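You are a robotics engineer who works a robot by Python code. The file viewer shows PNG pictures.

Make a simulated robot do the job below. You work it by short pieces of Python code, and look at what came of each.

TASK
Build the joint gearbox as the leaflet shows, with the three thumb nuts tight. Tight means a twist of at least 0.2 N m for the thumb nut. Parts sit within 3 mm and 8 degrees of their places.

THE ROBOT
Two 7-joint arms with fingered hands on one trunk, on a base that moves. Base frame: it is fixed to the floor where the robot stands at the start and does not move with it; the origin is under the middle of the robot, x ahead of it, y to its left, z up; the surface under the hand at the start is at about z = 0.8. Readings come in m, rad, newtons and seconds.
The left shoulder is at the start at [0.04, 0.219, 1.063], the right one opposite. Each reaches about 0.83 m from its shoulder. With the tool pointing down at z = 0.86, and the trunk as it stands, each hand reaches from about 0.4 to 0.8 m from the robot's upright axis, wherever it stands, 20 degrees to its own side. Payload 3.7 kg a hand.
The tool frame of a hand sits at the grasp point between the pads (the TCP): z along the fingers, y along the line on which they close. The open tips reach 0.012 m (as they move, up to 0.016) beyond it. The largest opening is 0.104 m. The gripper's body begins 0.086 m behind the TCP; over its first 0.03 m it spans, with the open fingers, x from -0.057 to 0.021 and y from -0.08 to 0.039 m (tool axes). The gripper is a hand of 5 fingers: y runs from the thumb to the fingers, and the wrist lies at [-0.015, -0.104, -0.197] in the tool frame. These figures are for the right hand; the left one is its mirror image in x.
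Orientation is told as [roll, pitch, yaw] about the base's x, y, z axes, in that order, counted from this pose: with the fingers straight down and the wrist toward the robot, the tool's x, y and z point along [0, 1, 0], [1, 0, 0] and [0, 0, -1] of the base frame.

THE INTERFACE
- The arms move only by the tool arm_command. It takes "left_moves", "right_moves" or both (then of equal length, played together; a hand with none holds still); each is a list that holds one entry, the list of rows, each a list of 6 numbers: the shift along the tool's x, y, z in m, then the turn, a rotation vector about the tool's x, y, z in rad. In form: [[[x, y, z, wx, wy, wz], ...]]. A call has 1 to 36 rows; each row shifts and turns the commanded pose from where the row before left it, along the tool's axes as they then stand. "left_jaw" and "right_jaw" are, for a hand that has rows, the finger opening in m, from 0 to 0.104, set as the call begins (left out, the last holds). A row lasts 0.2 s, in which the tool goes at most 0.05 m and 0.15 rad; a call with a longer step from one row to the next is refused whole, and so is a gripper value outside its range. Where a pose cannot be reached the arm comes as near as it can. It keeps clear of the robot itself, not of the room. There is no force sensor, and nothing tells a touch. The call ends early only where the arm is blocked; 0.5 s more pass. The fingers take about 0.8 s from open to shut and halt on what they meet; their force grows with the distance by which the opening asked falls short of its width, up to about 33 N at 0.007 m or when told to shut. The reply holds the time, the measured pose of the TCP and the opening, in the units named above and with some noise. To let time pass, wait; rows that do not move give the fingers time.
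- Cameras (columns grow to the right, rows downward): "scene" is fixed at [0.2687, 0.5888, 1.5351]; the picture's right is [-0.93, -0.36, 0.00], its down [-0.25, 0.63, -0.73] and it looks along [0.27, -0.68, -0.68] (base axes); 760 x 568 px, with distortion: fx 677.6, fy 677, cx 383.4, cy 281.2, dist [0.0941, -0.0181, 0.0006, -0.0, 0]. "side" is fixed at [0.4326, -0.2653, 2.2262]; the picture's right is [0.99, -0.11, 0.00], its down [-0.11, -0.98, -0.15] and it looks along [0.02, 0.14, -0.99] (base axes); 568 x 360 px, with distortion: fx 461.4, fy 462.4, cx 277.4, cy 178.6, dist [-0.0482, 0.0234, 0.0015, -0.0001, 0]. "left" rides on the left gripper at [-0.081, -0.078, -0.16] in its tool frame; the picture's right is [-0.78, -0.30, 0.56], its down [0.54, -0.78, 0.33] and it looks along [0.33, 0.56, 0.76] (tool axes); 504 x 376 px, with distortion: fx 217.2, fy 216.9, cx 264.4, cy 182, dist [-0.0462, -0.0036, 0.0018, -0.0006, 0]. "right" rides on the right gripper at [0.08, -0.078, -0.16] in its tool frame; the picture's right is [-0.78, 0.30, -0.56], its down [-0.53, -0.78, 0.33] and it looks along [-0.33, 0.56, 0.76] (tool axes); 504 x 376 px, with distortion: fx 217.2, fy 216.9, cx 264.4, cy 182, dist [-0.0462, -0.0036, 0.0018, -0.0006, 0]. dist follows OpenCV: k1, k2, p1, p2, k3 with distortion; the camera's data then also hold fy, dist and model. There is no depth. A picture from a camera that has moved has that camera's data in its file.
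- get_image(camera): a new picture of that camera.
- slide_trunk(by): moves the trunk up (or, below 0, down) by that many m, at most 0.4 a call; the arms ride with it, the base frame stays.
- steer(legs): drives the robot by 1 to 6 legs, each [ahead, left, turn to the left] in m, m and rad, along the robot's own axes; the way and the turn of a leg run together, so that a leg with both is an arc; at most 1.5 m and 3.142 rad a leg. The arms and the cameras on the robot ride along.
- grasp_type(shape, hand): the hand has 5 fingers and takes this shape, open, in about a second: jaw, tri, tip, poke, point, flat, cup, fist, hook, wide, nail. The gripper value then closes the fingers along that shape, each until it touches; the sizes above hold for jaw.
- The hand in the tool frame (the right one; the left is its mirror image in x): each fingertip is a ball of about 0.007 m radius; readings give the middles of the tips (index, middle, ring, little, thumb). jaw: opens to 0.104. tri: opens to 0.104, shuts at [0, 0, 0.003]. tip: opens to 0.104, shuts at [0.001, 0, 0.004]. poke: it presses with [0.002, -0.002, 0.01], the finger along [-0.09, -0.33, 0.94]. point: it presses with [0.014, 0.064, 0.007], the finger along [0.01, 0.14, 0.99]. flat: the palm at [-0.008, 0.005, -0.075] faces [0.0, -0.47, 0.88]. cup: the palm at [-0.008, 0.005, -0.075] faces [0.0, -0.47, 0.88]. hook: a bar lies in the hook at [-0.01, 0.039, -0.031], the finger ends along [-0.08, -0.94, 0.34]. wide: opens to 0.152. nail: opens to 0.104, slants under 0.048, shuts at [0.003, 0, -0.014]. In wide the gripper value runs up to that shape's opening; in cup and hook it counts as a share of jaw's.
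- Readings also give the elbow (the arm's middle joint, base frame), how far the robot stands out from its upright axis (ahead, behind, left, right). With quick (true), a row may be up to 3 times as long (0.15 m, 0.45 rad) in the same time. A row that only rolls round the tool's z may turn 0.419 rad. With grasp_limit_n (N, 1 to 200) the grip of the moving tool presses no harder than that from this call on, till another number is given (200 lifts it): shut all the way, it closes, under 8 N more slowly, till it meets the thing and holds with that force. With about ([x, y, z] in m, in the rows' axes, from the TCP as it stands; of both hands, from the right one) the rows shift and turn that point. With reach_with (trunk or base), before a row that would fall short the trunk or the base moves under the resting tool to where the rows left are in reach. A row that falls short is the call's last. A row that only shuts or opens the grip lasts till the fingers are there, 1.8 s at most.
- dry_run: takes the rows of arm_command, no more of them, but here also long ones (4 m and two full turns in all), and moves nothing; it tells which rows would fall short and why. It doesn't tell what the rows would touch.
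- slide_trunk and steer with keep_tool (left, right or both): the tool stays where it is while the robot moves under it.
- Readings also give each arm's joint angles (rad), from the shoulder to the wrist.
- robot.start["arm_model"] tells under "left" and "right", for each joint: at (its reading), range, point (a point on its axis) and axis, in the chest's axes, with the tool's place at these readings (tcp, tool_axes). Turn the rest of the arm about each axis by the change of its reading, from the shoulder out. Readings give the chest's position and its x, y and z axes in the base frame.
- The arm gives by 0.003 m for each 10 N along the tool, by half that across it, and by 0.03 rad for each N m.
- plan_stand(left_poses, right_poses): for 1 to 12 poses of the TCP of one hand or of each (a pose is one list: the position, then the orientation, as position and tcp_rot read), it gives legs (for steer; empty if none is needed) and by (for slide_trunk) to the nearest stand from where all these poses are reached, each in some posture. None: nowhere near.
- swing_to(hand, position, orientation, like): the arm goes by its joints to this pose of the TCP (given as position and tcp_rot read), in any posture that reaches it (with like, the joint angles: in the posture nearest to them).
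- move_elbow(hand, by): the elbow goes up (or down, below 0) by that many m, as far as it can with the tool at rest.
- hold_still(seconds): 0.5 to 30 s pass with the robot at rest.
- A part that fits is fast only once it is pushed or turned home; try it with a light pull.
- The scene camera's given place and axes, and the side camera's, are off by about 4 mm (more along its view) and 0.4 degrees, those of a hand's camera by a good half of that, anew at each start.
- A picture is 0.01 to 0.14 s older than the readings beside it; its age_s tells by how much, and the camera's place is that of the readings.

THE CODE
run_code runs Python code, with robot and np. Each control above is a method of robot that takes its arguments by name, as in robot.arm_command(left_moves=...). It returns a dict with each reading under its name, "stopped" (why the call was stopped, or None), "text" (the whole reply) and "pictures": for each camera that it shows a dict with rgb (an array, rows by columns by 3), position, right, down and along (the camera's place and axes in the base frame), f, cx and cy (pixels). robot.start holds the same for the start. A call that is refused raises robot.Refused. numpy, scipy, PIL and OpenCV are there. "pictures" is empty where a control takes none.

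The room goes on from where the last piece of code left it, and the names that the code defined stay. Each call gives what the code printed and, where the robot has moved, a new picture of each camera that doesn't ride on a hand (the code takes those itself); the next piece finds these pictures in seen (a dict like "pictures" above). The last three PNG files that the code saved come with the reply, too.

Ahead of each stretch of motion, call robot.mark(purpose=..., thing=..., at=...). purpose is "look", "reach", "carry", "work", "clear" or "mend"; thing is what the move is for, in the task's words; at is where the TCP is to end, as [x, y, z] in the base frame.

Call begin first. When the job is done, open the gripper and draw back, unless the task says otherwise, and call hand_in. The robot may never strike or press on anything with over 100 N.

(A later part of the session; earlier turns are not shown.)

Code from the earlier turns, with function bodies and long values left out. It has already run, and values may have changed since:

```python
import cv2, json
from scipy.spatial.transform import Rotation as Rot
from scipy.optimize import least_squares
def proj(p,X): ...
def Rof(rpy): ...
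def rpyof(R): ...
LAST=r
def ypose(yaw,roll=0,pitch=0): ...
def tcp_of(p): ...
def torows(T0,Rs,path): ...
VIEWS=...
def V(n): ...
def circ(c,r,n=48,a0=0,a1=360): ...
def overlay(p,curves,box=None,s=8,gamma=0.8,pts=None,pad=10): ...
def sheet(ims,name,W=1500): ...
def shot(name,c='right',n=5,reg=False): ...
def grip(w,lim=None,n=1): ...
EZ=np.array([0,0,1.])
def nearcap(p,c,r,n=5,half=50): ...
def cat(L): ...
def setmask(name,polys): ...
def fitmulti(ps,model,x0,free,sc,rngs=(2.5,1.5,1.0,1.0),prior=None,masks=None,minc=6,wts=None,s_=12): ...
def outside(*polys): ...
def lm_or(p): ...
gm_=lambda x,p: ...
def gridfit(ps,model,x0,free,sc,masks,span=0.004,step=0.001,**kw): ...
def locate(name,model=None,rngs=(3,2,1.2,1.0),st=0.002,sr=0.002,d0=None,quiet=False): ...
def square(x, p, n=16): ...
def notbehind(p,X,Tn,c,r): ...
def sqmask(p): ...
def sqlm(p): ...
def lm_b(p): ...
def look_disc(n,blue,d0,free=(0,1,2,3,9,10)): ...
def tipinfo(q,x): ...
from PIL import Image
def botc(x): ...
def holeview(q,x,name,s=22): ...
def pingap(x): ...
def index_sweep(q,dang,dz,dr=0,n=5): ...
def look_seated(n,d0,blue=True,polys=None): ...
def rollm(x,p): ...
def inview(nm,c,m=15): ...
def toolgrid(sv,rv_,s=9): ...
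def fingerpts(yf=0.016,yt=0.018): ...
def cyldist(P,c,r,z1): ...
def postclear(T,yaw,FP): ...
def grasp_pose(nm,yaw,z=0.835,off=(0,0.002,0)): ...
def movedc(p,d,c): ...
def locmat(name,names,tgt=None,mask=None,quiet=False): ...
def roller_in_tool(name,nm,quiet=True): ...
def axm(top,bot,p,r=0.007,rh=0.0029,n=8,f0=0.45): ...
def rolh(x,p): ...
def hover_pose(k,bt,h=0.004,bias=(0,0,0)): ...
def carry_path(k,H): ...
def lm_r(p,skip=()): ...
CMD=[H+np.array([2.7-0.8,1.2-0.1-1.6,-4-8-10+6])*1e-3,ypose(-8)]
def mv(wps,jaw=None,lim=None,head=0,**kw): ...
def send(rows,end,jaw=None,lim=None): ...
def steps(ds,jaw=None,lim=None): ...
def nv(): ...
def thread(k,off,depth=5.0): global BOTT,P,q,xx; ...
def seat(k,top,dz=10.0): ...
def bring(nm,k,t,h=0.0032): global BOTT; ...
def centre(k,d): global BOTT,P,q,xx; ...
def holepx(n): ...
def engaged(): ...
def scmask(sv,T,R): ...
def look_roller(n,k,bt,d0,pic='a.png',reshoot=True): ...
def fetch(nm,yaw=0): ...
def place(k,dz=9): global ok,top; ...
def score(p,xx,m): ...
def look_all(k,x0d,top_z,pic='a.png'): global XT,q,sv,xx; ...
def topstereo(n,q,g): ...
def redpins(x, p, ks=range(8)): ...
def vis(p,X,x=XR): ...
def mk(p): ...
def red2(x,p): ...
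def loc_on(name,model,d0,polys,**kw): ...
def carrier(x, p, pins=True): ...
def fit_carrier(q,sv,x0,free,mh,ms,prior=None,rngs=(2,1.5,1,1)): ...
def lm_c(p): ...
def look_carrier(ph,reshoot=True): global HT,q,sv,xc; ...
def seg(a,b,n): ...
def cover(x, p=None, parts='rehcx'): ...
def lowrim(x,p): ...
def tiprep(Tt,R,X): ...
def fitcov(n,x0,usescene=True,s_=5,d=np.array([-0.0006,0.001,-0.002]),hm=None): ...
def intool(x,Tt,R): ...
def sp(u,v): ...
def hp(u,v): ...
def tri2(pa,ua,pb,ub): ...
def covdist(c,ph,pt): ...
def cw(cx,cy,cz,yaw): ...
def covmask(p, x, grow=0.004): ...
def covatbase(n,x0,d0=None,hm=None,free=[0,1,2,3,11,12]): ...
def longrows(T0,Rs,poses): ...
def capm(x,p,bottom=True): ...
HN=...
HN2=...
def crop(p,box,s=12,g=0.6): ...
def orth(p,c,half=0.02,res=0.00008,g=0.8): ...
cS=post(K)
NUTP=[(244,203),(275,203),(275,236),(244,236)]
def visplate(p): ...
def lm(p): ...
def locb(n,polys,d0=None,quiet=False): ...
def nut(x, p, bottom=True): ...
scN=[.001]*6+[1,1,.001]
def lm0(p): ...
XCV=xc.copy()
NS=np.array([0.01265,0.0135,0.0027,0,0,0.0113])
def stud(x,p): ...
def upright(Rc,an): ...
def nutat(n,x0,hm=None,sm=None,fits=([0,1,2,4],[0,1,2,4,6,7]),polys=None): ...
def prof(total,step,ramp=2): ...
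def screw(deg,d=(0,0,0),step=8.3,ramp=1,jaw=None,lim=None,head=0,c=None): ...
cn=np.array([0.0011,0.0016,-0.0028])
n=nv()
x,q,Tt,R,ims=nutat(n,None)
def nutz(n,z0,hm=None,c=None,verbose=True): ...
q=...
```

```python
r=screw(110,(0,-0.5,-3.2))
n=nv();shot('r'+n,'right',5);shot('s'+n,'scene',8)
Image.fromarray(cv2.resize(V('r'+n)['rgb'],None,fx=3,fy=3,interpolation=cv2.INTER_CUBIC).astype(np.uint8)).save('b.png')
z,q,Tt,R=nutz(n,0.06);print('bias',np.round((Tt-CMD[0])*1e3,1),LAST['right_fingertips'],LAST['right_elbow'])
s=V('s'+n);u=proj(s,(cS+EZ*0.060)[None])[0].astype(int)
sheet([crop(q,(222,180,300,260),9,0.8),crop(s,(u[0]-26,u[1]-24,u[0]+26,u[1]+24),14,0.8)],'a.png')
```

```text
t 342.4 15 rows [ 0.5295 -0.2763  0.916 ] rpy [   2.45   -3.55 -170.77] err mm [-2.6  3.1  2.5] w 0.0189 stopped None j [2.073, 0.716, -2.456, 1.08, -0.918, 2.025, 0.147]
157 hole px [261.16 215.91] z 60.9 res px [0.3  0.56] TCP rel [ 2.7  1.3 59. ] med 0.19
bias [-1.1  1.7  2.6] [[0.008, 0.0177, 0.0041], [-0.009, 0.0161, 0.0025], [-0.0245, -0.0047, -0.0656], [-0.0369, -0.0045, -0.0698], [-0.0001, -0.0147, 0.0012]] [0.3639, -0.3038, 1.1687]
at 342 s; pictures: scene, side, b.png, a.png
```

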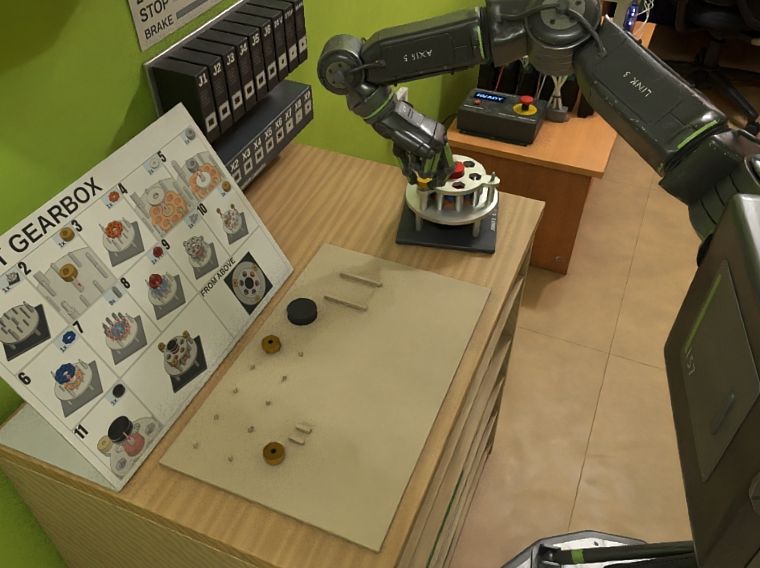

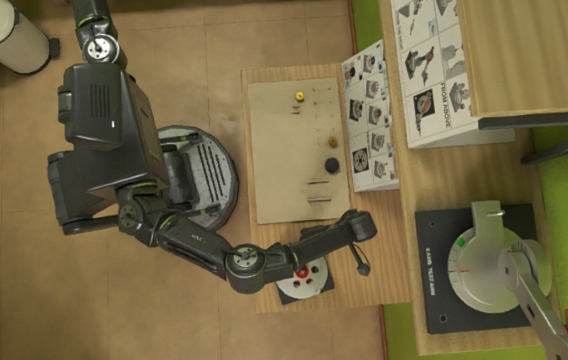

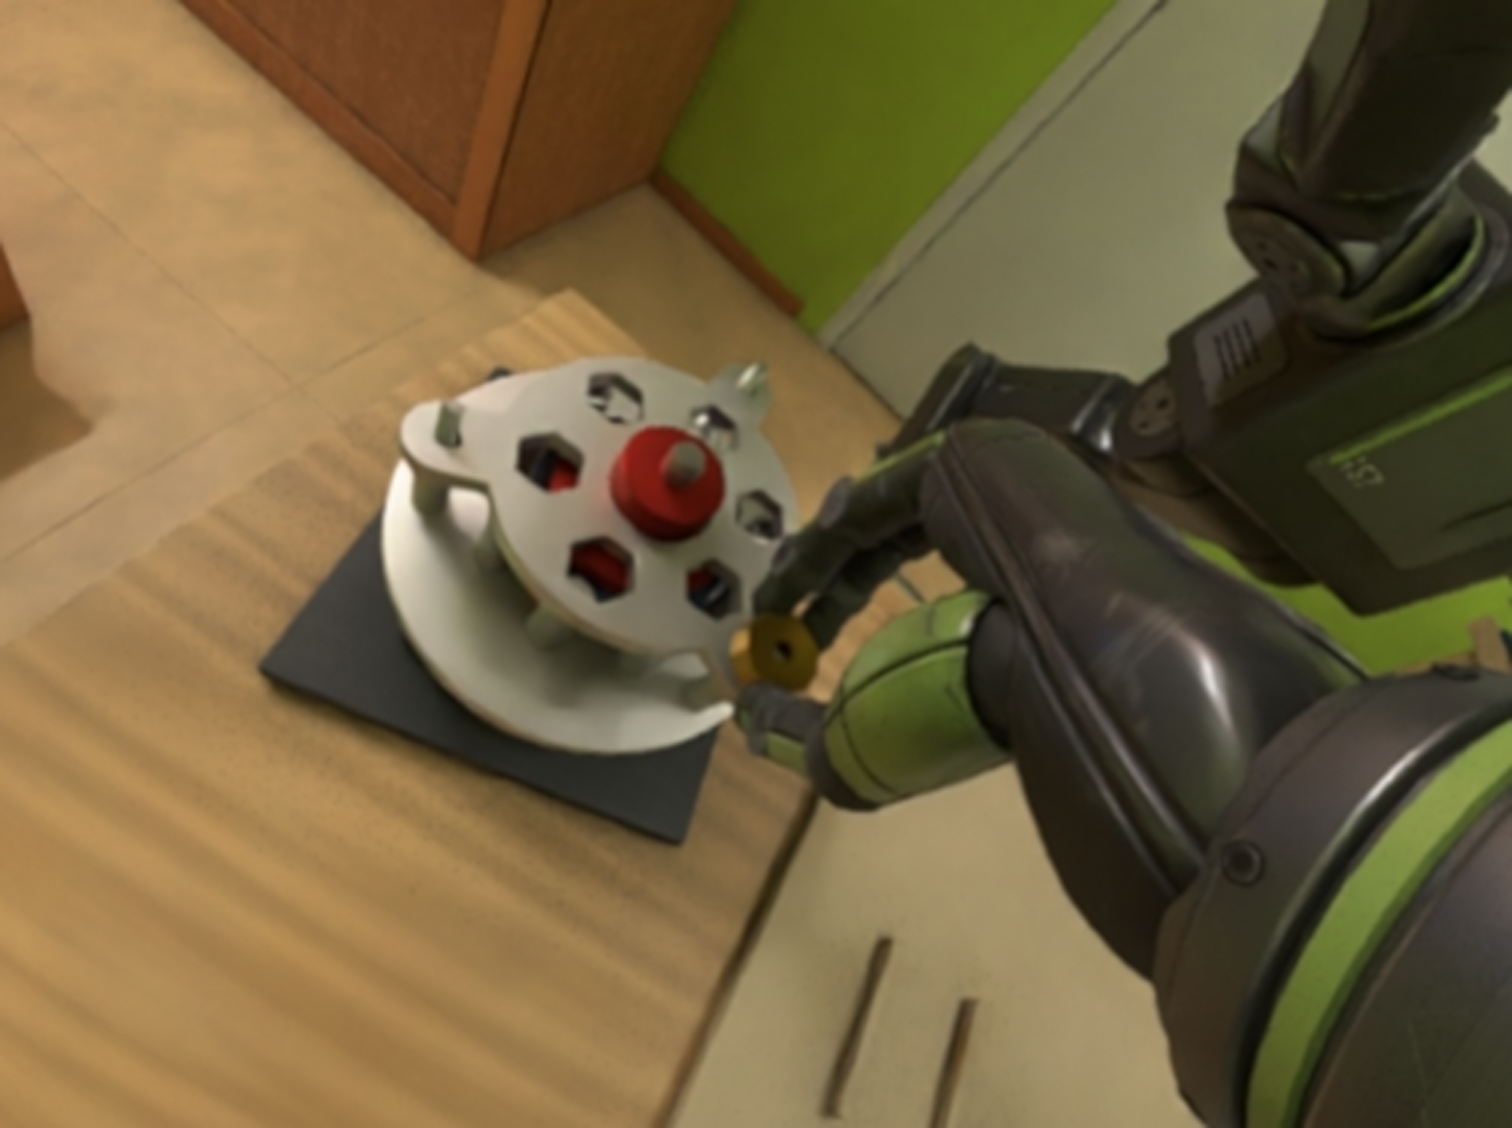

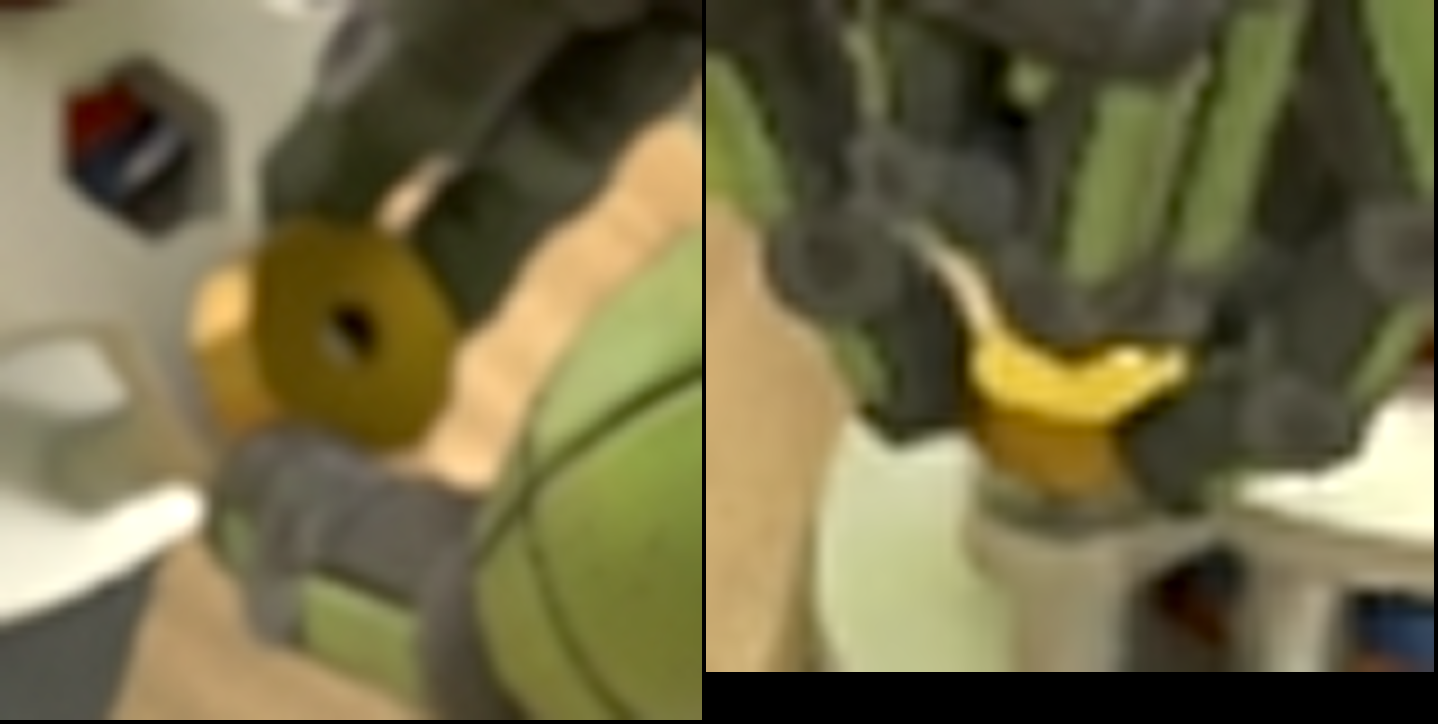

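```python
def nuto(x,p):
    c=np.array(x[:3]);return cat([circ(c,x[3],40)])
def fitz(n,q,z0,sm=None,hm=None):
    s=V('s'+n);x0=np.r_[cS[0]+0.0002,cS[1],cS[2]+z0,NS];x0[4]=0.0115;out=[]
    x,med,im=fitmulti([q],nuto,x0,[2],scN,s_=12,masks=[outside(hm or HN2)],minc=4,rngs=(2.5,1.5,1));out+=im;zh=x[2]-cS[2]
    m=lambda x,p:nearcap(p,x[:3],x[3],14,50)
    x2,med2,im=fitmulti([s],m,x,[2],scN,s_=16,masks=[sm],minc=4,rngs=(1.5,1,1));out+=im
    print(n,'z hand',round(zh*1e3,1),round(med,2),'z scene',round((x2[2]-cS[2])*1e3,1),round(med2,2))
    return out
out=[]
for k,z0 in (('155',.0655),('156',.0625),('157',.0595)):
    z,q,Tt,R=nutz(k,z0);out+=fitz(k,q,z0)
sheet(out,'a.png',W=1950)
print(LAST['text'])
```

```text
155 hole px [261.15 217.96] z 65.4 res px [-0.32 -0.6 ] TCP rel [-1.  -1.7 62.7] med 0.18
155 z hand 65.4 0.32 z scene 66.0 0.07
156 hole px [261.99 217.94] z 63.1 res px [0.17 0.33] TCP rel [-0.6  1.4 60.9] med 0.25
156 z hand 62.8 0.14 z scene 61.6 0.08
157 hole px [261.16 215.91] z 60.9 res px [0.3  0.56] TCP rel [ 2.7  1.3 59. ] med 0.19
157 z hand 59.8 0.36 z scene 59.9 0.19
t: 342.4
left_position: [0.329, 0.5583, 0.9703]
left_tcp_rot: [-0.003, 0.002, 0.608]
left_gripper_width: 0.1036
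left_shape: jaw
left_fingertips: [[-0.0056, 0.0573, 0.0026], [0.0112, 0.0594, 0.0037], [0.0286, 0.0595, 0.0001], [0.0427, 0.0575, -0.0185], [0.0006, -0.0593, 0.0024]]
left_joint angles: [1.527, 1.646, -1.133, 2.173, 1.278, -1.513, 0.93]
left_elbow: [-0.029, 0.5983, 1.0732]
right_position: [0.5319, -0.2769, 0.916]
right_tcp_rot: [0.045, -0.064, -2.98]
right_gripper_width: 0.0189
right_shape: tri
right_fingertips: [[0.008, 0.0177, 0.0041], [-0.009, 0.0161, 0.0025], [-0.0245, -0.0047, -0.0656], [-0.0369, -0.0045, -0.0698], [-0.0001, -0.0147, 0.0012]]
right_joint angles: [2.073, 0.716, -2.456, 1.08, -0.918, 2.025, 0.147]
right_elbow: [0.3639, -0.3038, 1.1687]
right joints allow a turn about the tool's z of: [2.618, -3.316]
trunk travel left (down, up): [-0.3, 0.171]
robot x, y, heading: [0.0282, 0.063, 0.176]
stands out: [0.606, 0.399, 0.603, 0.493]
chest position: [0.0312, 0.0646, 1.0627]
chest axes: [[0.985, 0.1727, -0.0003], [-0.1727, 0.985, -0.0008], [0.0002, 0.0008, 1.0]]
at 342 s; pictures: a.png
```

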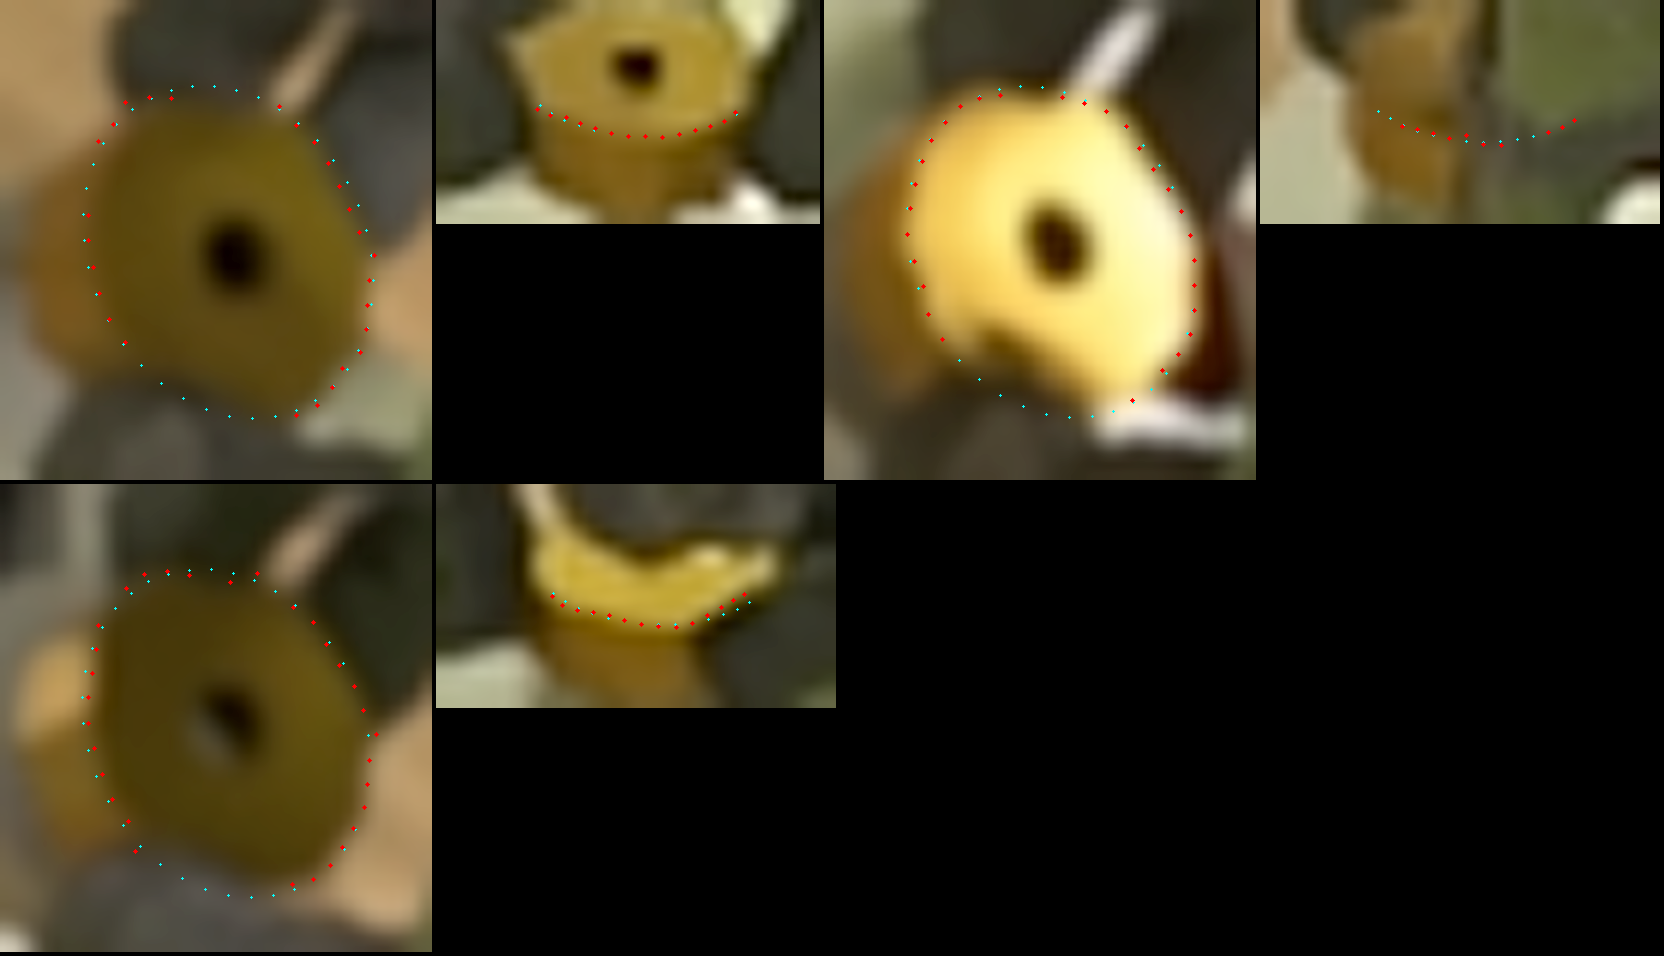

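```python
r=steps([(0,0,-1.25),(0,0,-1.25)])
n=nv();shot('r'+n,'right',5);shot('s'+n,'scene',8)
z,q,Tt,R=nutz(n,0.059);print('bias',np.round((Tt-CMD[0])*1e3,1),LAST['right_fingertips'])
out=fitz(n,q,0.0585)
s=V('s'+n)
sheet(out+[crop(q,(222,180,300,260),9,0.8),crop(s,(u[0]-26,u[1]-24,u[0]+26,u[1]+24),14,0.8)],'a.png')
```

```text
t 343.0 2 rows [ 0.5293 -0.2762  0.9155] rpy [   2.49   -3.47 -170.75] err mm [-2.8  3.2  4.5] w 0.0193 stopped None j [2.073, 0.719, -2.456, 1.084, -0.92, 2.021, 0.148]
158 hole px [261.23 215.96] z 60.8 res px [0.23 0.44] TCP rel [ 2.4  1.5 58.4] med 0.17
bias [-1.4  2.   4.4] [[0.008, 0.0177, 0.0041], [-0.009, 0.0161, 0.0025], [-0.0245, -0.0047, -0.0656], [-0.0369, -0.0045, -0.0698], [-0.0001, -0.0147, 0.0012]]
158 z hand 60.2 0.25 z scene 59.8 0.17
at 343 s; pictures: scene, side, a.png
```

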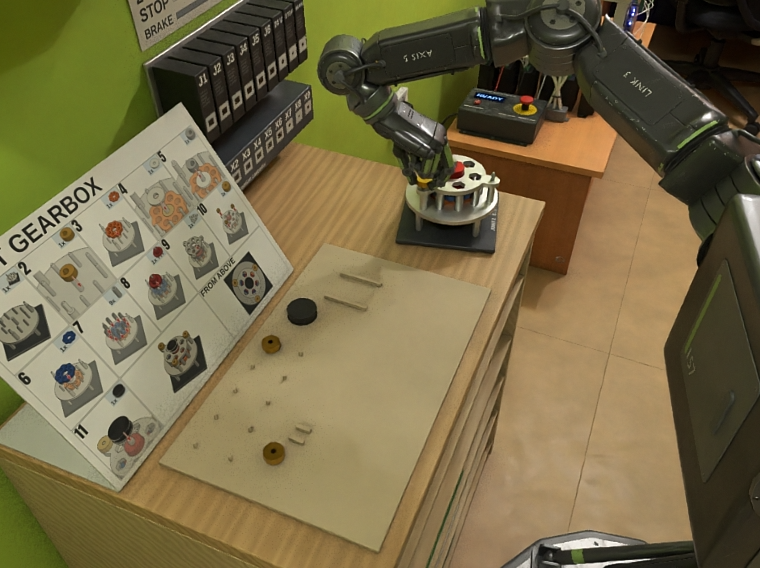

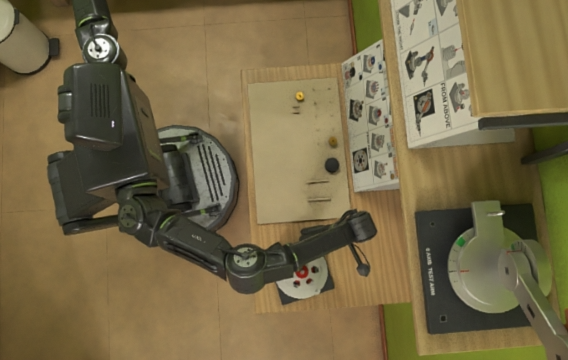

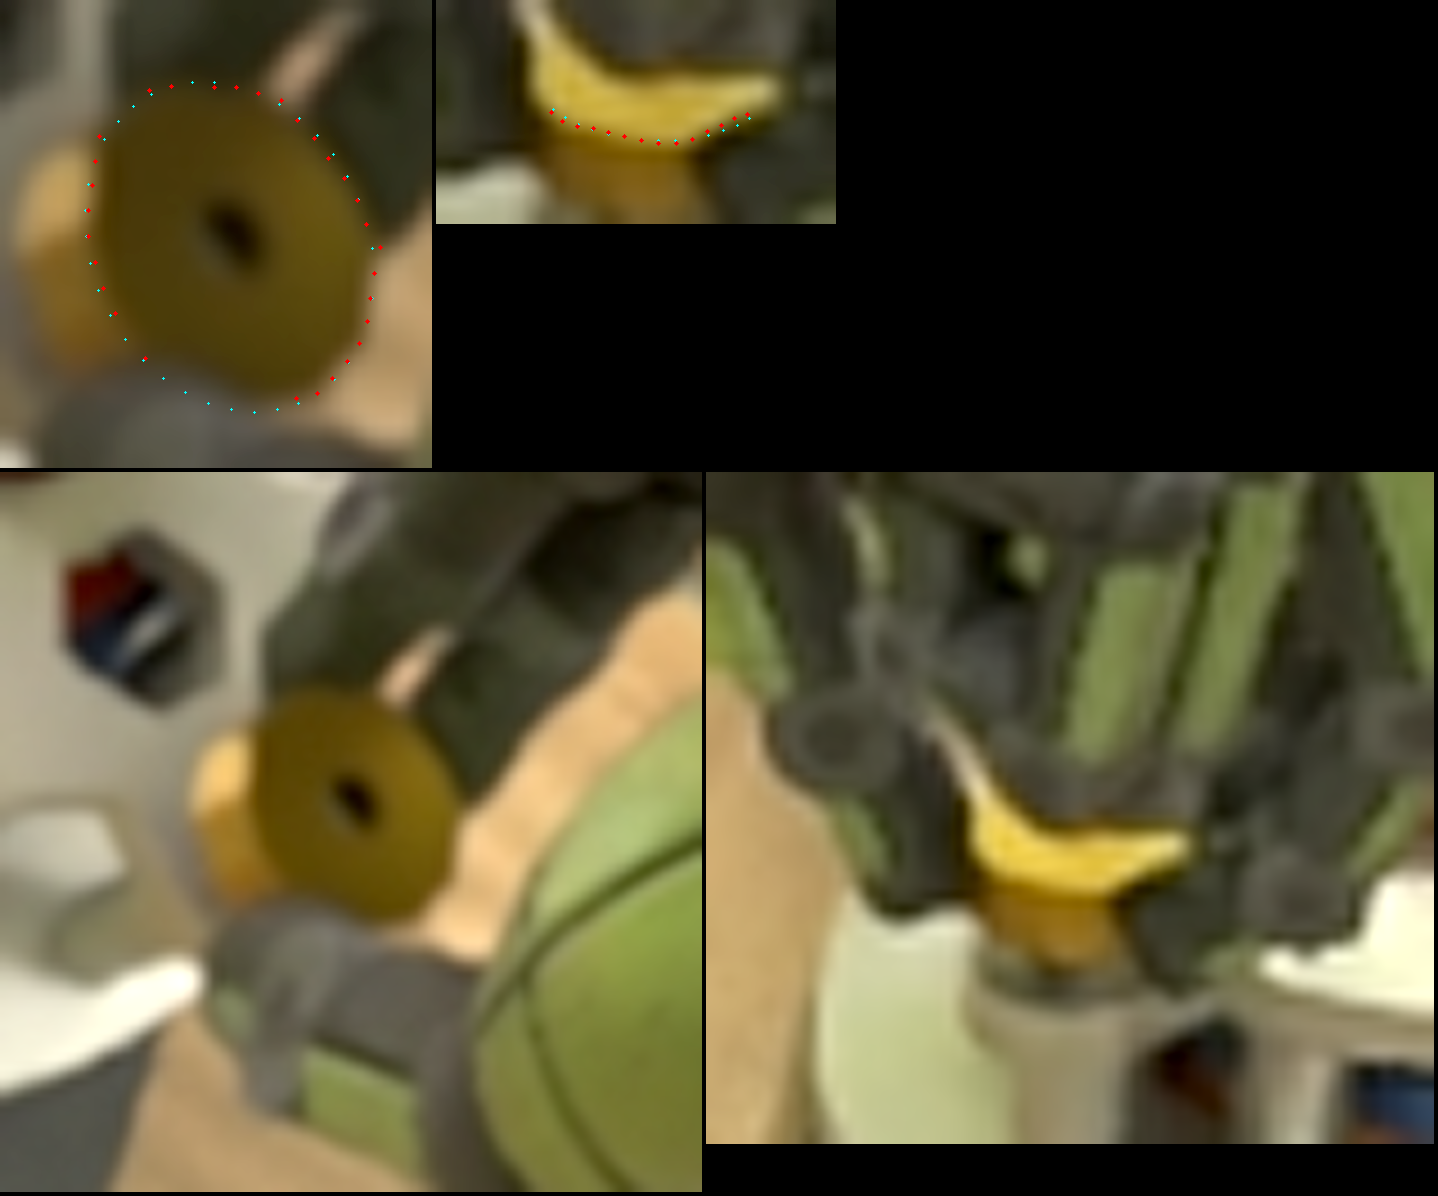

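```python
r=screw(140,(0,0,1.2))
n=nv();shot('r'+n,'right',5);shot('s'+n,'scene',8)
Image.fromarray(cv2.resize(V('r'+n)['rgb'],None,fx=3,fy=3,interpolation=cv2.INTER_CUBIC).astype(np.uint8)).save('b.png')
z,q,Tt,R=nutz(n,0.059);print('bias',np.round((Tt-CMD[0])*1e3,1),LAST['right_fingertips'])
out=fitz(n,q,0.0585)
s=V('s'+n)
sheet(out+[crop(q,(222,180,300,260),9,0.8),crop(s,(u[0]-26,u[1]-24,u[0]+26,u[1]+24),14,0.8)],'a.png')
```

```text
t 347.0 18 rows [ 0.5293 -0.2815  0.9149] rpy [ 2.43 -3.28 49.5 ] err mm [-1.4  0.9  2.7] w 0.0201 stopped None j [2.192, 1.543, -2.073, 1.674, -1.114, 1.119, 2.519]
159 hole px [260.7  216.22] z 61.5 res px [0.1  0.19] TCP rel [ 0.7 -2.7 57.8] med 0.18
bias [-1.7  0.7  2.7] [[0.0091, 0.0171, 0.0025], [-0.0093, 0.0143, 0.0037], [-0.0245, -0.0047, -0.0656], [-0.0369, -0.0045, -0.0698], [0.0004, -0.0159, 0.0025]]
159 z hand 60.1 0.24 z scene 59.6 0.16
at 347 s; pictures: scene, side, b.png, a.png
```

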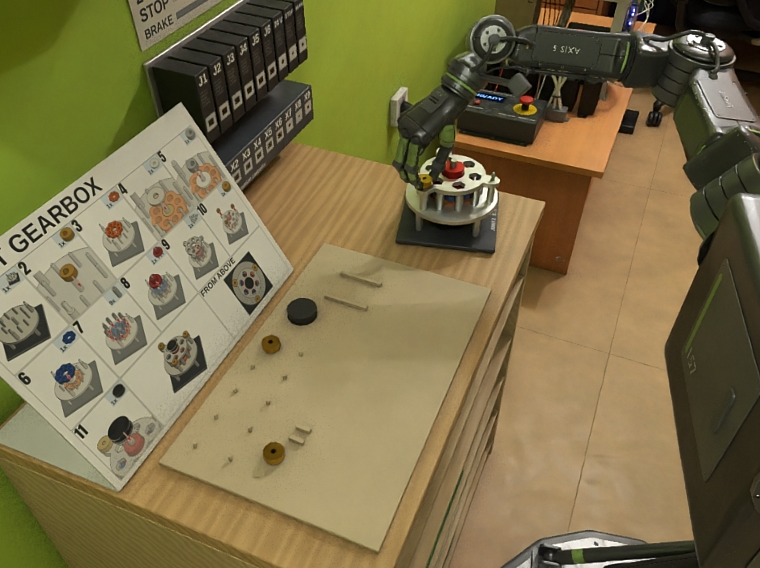

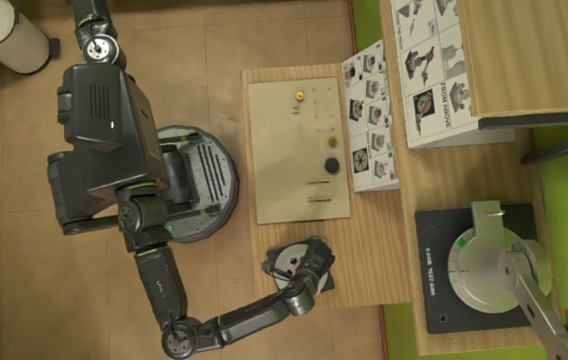

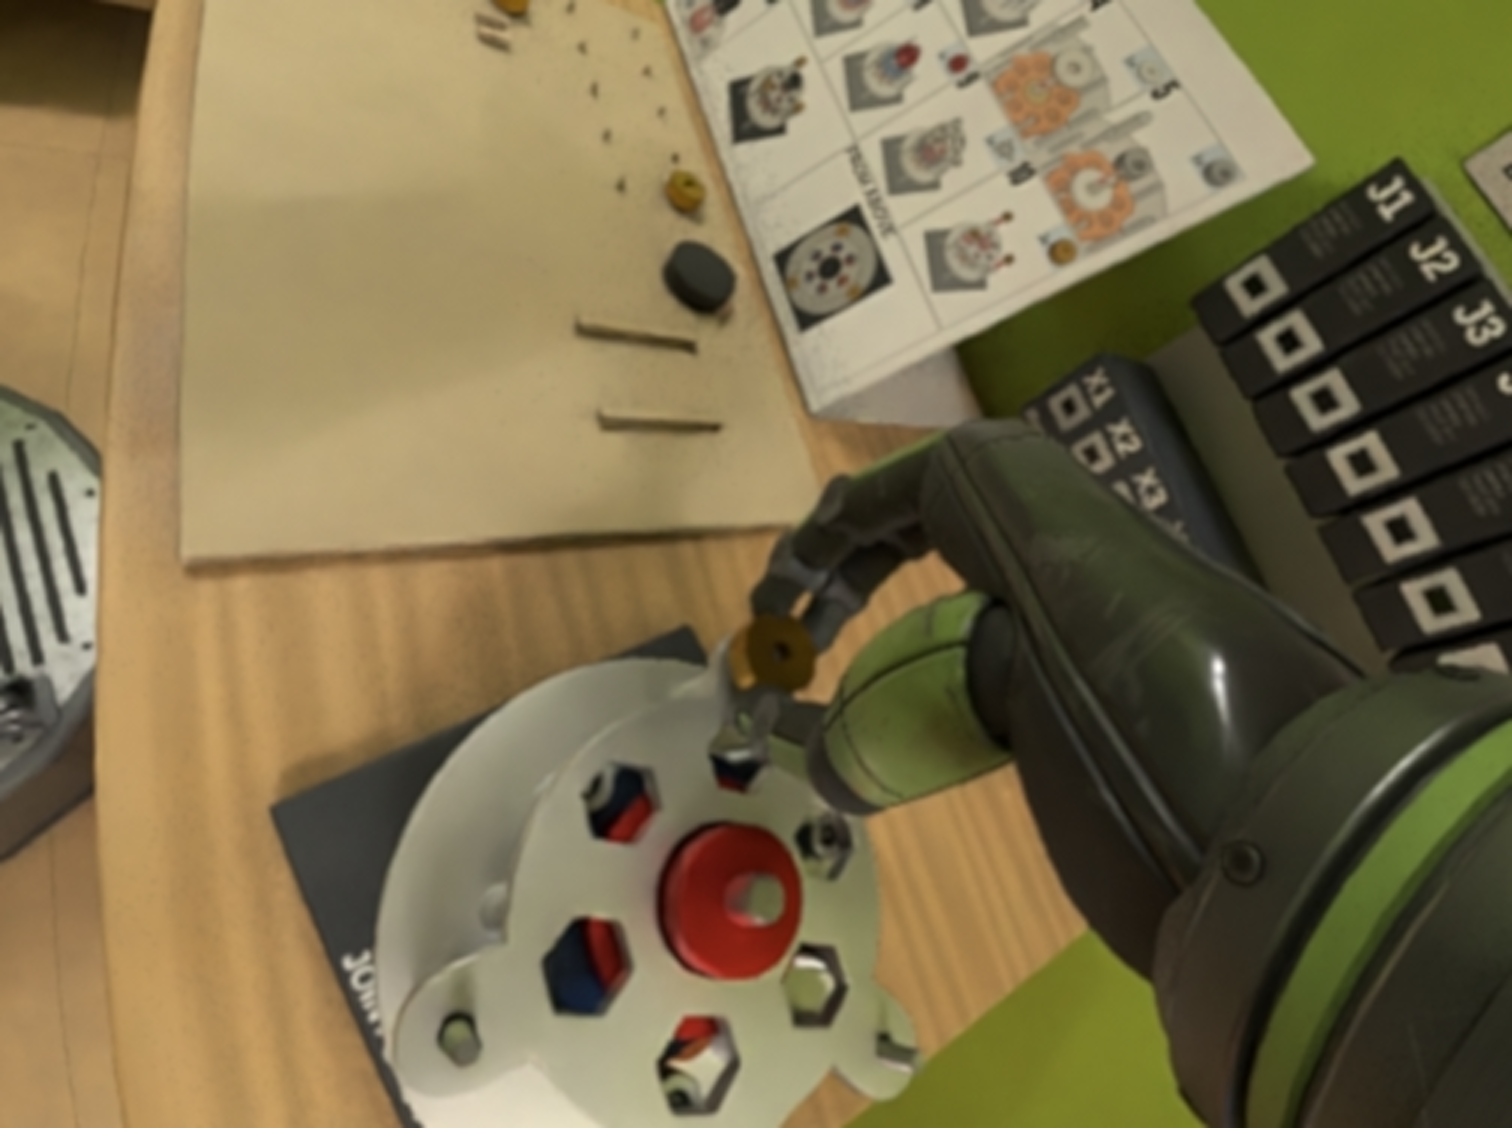

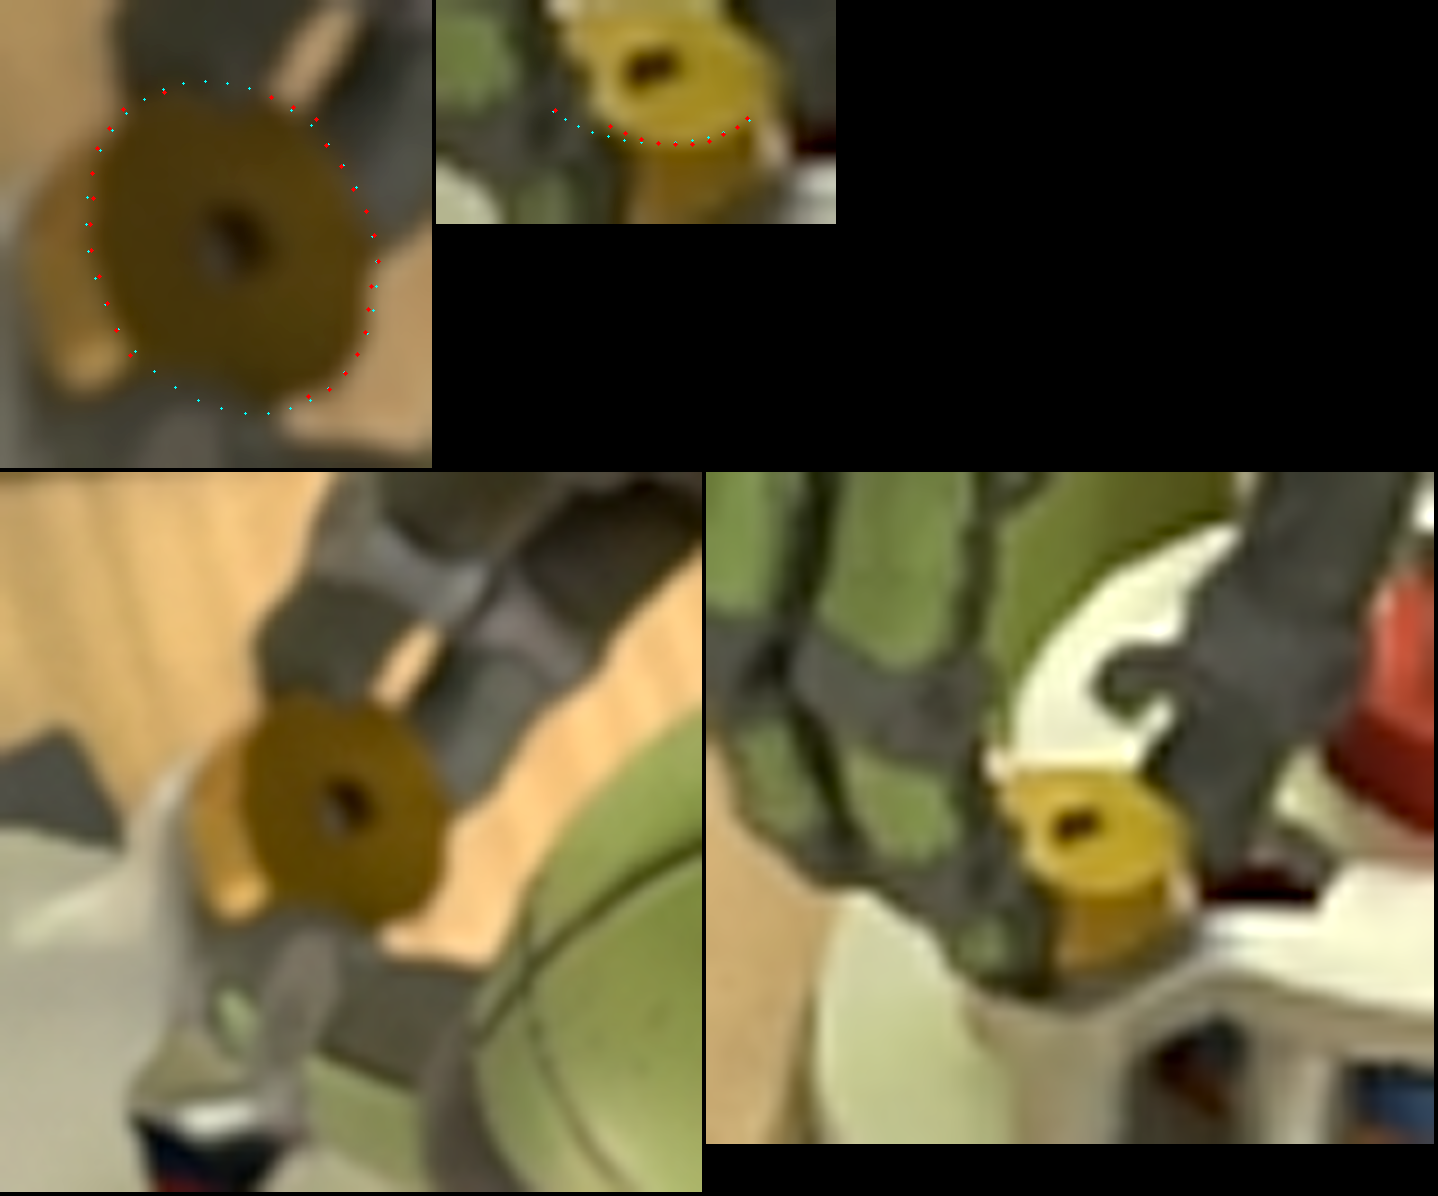

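```python
YAW=[-310.0]
def yawnow(): return np.degrees(rpyof(CMD[1])[2])
print(yawnow())
def rolls(deg,step,ramp=2):
    f=np.diff(np.r_[0,prof(deg,step,ramp)]);return [[0,0,0,0,0,float(np.radians(deg)*k)] for k in f]
def back(y_to,pos,jaw=0.042,step=22):
    """open, then unwind counter-clockwise to yaw y_to with the tool upright at pos"""
    y0=YAW[0]
    path=[(CMD[0]+(pos-CMD[0])*0.5,Rof((rpyof(CMD[1])*[0.5,0.5,1])+np.radians([0,0,3]))),(pos,ypose(y0+10))]
    rest=y_to-(y0+10);nn=int(np.ceil(rest/step+1.0))
    w=np.ones(nn);w[0]=0.7;w[-1]=0.3;w[-2]=0.7;w=w/w.sum()*rest
    if w.max()>23.9: nn+=1;w=np.ones(nn);w[0]=0.7;w[-1]=0.3;w[-2]=0.7;w=w/w.sum()*rest
    rows=[[0.]*6]+torows(CMD[0],CMD[1],path)+[[0,0,0,0,0,-float(np.radians(k))] for k in w]
    r=send(rows,(pos,ypose(y_to)),jaw);YAW[0]=y_to;return r
YAW[0]=yawnow()-360
axis=cS+np.array([0.0017,-0.0012,0.057])
robot.mark(purpose='work',thing='thumb nut',at=[float(v) for v in axis])
r=back(15,axis)
n=nv();shot('r'+n,'right',5);shot('s'+n,'scene',8)
z,q,Tt,R=nutz(n,0.059,hm=HN);print('bias',np.round((Tt-CMD[0])*1e3,1),LAST['right_fingertips'])
out=fitz(n,q,0.0592,hm=HN)
s=V('s'+n)
sheet(out+[crop(q,(222,180,300,260),9,0.8),crop(s,(u[0]-26,u[1]-24,u[0]+26,u[1]+24),14,0.8)],'a.png')
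```

```text
49.93376005553735
t 352.1 19 rows [ 0.5284 -0.2791  0.9148] rpy [-0.16  0.01 14.81] err mm [-1.6  1.1  0.7] w 0.0422 stopped None j [2.244, 1.593, -2.072, 1.97, -1.717, 1.122, -2.813]
160 hole px [261.75 220.03] z 60.5 res px [-0.07 -0.21] TCP rel [ 0.3 -0.1 57.8] med 0.19
bias [-1.4  1.1  0.8] [[0.0079, 0.0276, 0.005], [-0.0088, 0.0279, 0.0038], [-0.0251, -0.0068, -0.0546], [-0.0375, -0.0085, -0.0621], [-0.0006, -0.0293, 0.0025]]
160 z hand 59.4 0.35 z scene 59.8 0.18
at 352 s; pictures: scene, side, a.png
```

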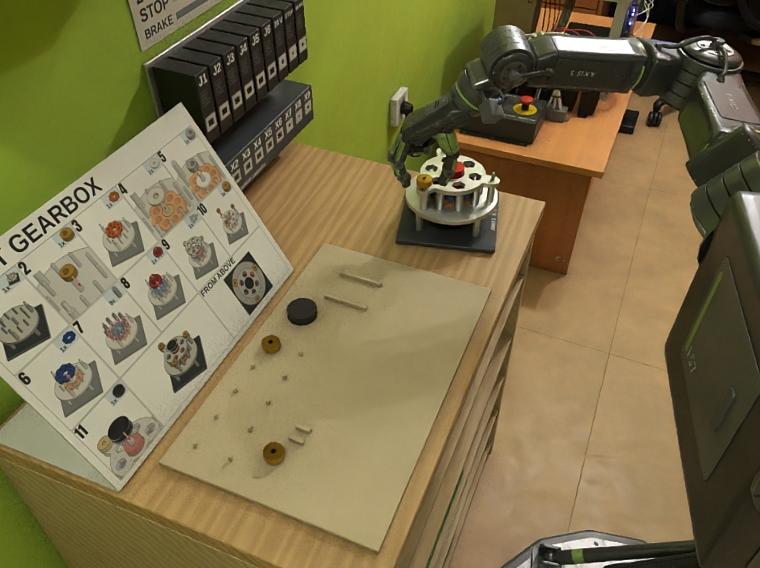

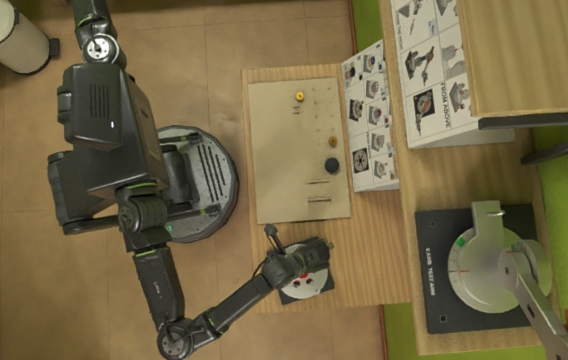

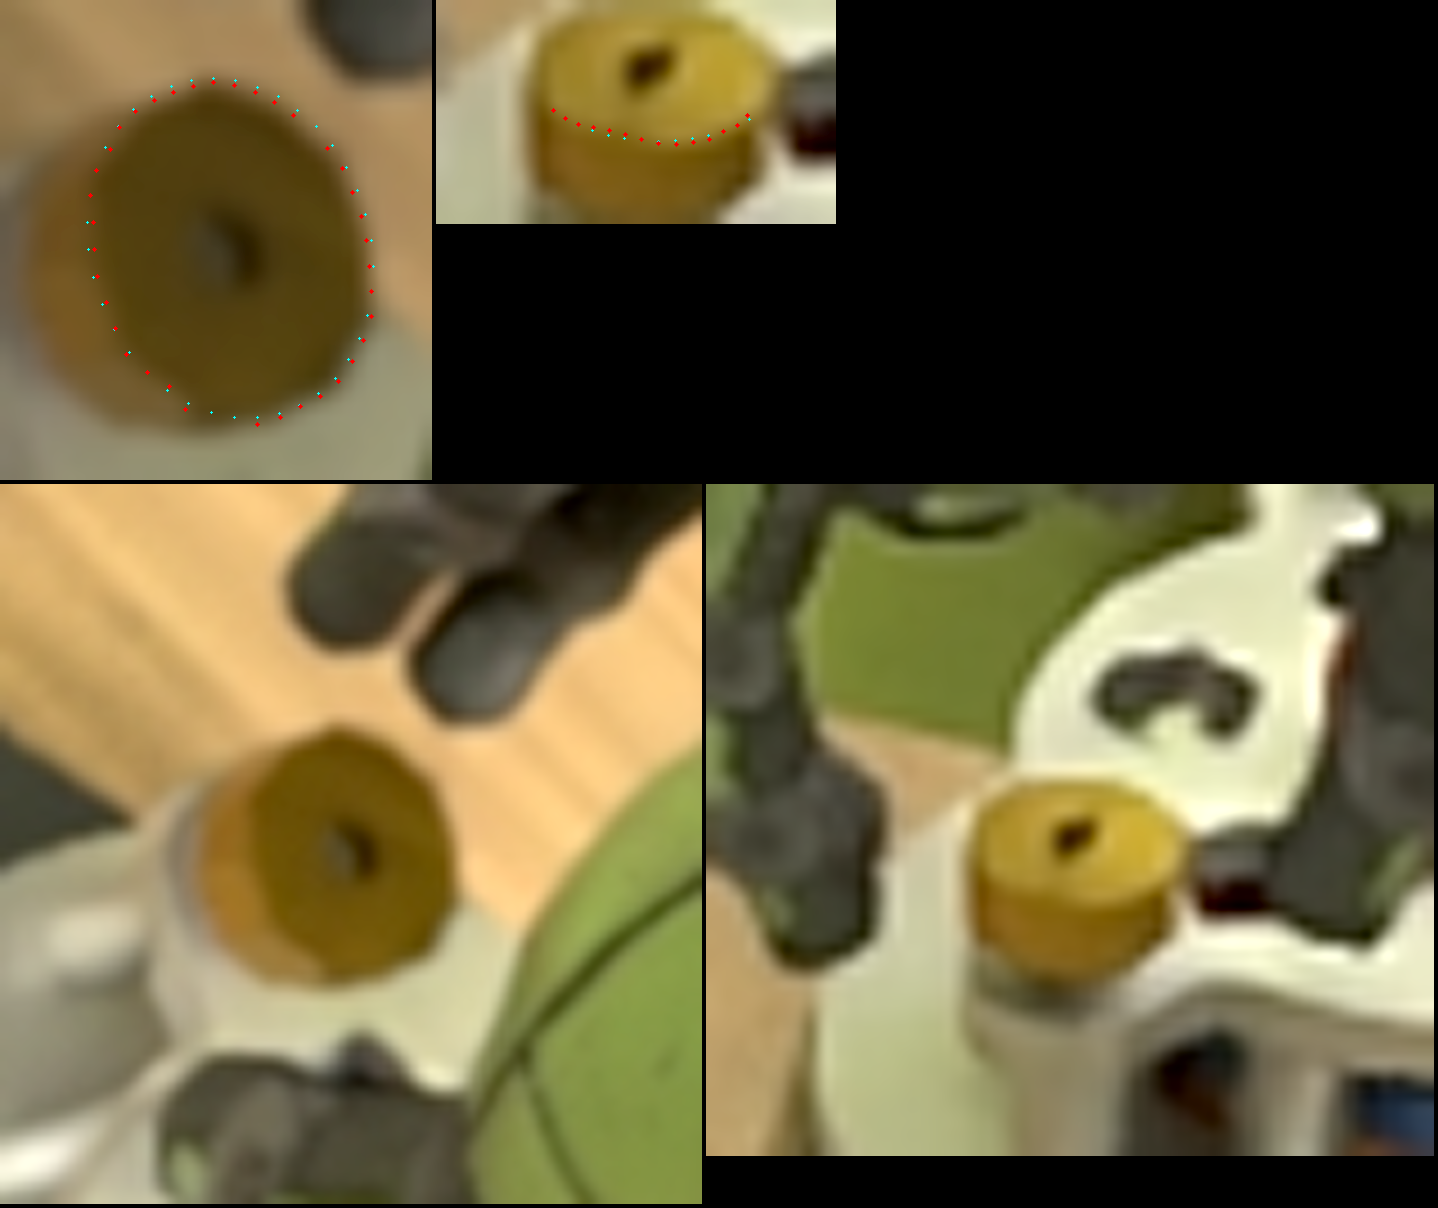

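```python
def stroke(deg,lim=16,dz=-1.5,step=15,w=0.010):
    grip(w,lim)
    y0=YAW[0];p1=CMD[0]+EZ*dz*1e-3
    rows=torows(CMD[0],CMD[1],[(p1,ypose(y0-5))])+rolls(deg-5,step,1)
    r=send(rows,(p1,ypose(y0-deg)));YAW[0]=y0-deg;return r
def look(z0,hm=None):
    global n,q,Tt,R
    n=nv();shot('r'+n,'right',5);shot('s'+n,'scene',8)
    z,q,Tt,R=nutz(n,z0,hm=hm);Rm=Rot.from_rotvec(q['d'][3:]).as_matrix()
    print('bias',np.round((Tt-CMD[0])*1e3,1),'yaw lag deg',round(np.degrees(Rot.from_matrix(Rm@R@CMD[1].T).as_rotvec()[2]),2),[LAST['right_fingertips'][i] for i in (0,1,4)])
    out=fitz(n,q,z0,hm=hm);s=V('s'+n);u=proj(s,(cS+EZ*0.060)[None])[0].astype(int)
    sheet(out+[crop(q,(222,180,300,260),9,0.8),crop(s,(u[0]-26,u[1]-24,u[0]+26,u[1]+24),14,0.8)],'a.png')
r=stroke(330)
look(0.0585)
```

```text
t 354.1 0 rows [ 0.5284 -0.2793  0.9141] rpy [-0.09  0.07 14.6 ] err mm None w 0.0178 stopped None j [2.244, 1.593, -2.072, 1.972, -1.719, 1.122, -2.806]
t 359.4 24 rows [ 0.5295 -0.2789  0.9152] rpy [-0.23 -0.27 44.74] err mm [-0.5  1.3  2.6] w 0.0179 stopped None j [2.206, 1.546, -2.058, 1.758, -1.269, 1.115, 2.7]
161 hole px [261.7  220.51] z 60.1 res px [-0.44 -1.2 ] TCP rel [ 0.6 -0.6 57.3] med 0.18
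bias [-1.1  0.6  1.8] yaw lag deg -0.19 [[0.0096, 0.0156, 0.0042], [-0.0094, 0.0127, 0.0025], [-0.001, -0.0165, 0.0026]]
161 z hand 59.2 0.3 z scene 58.9 0.09
at 359 s; pictures: scene, side, a.png
```

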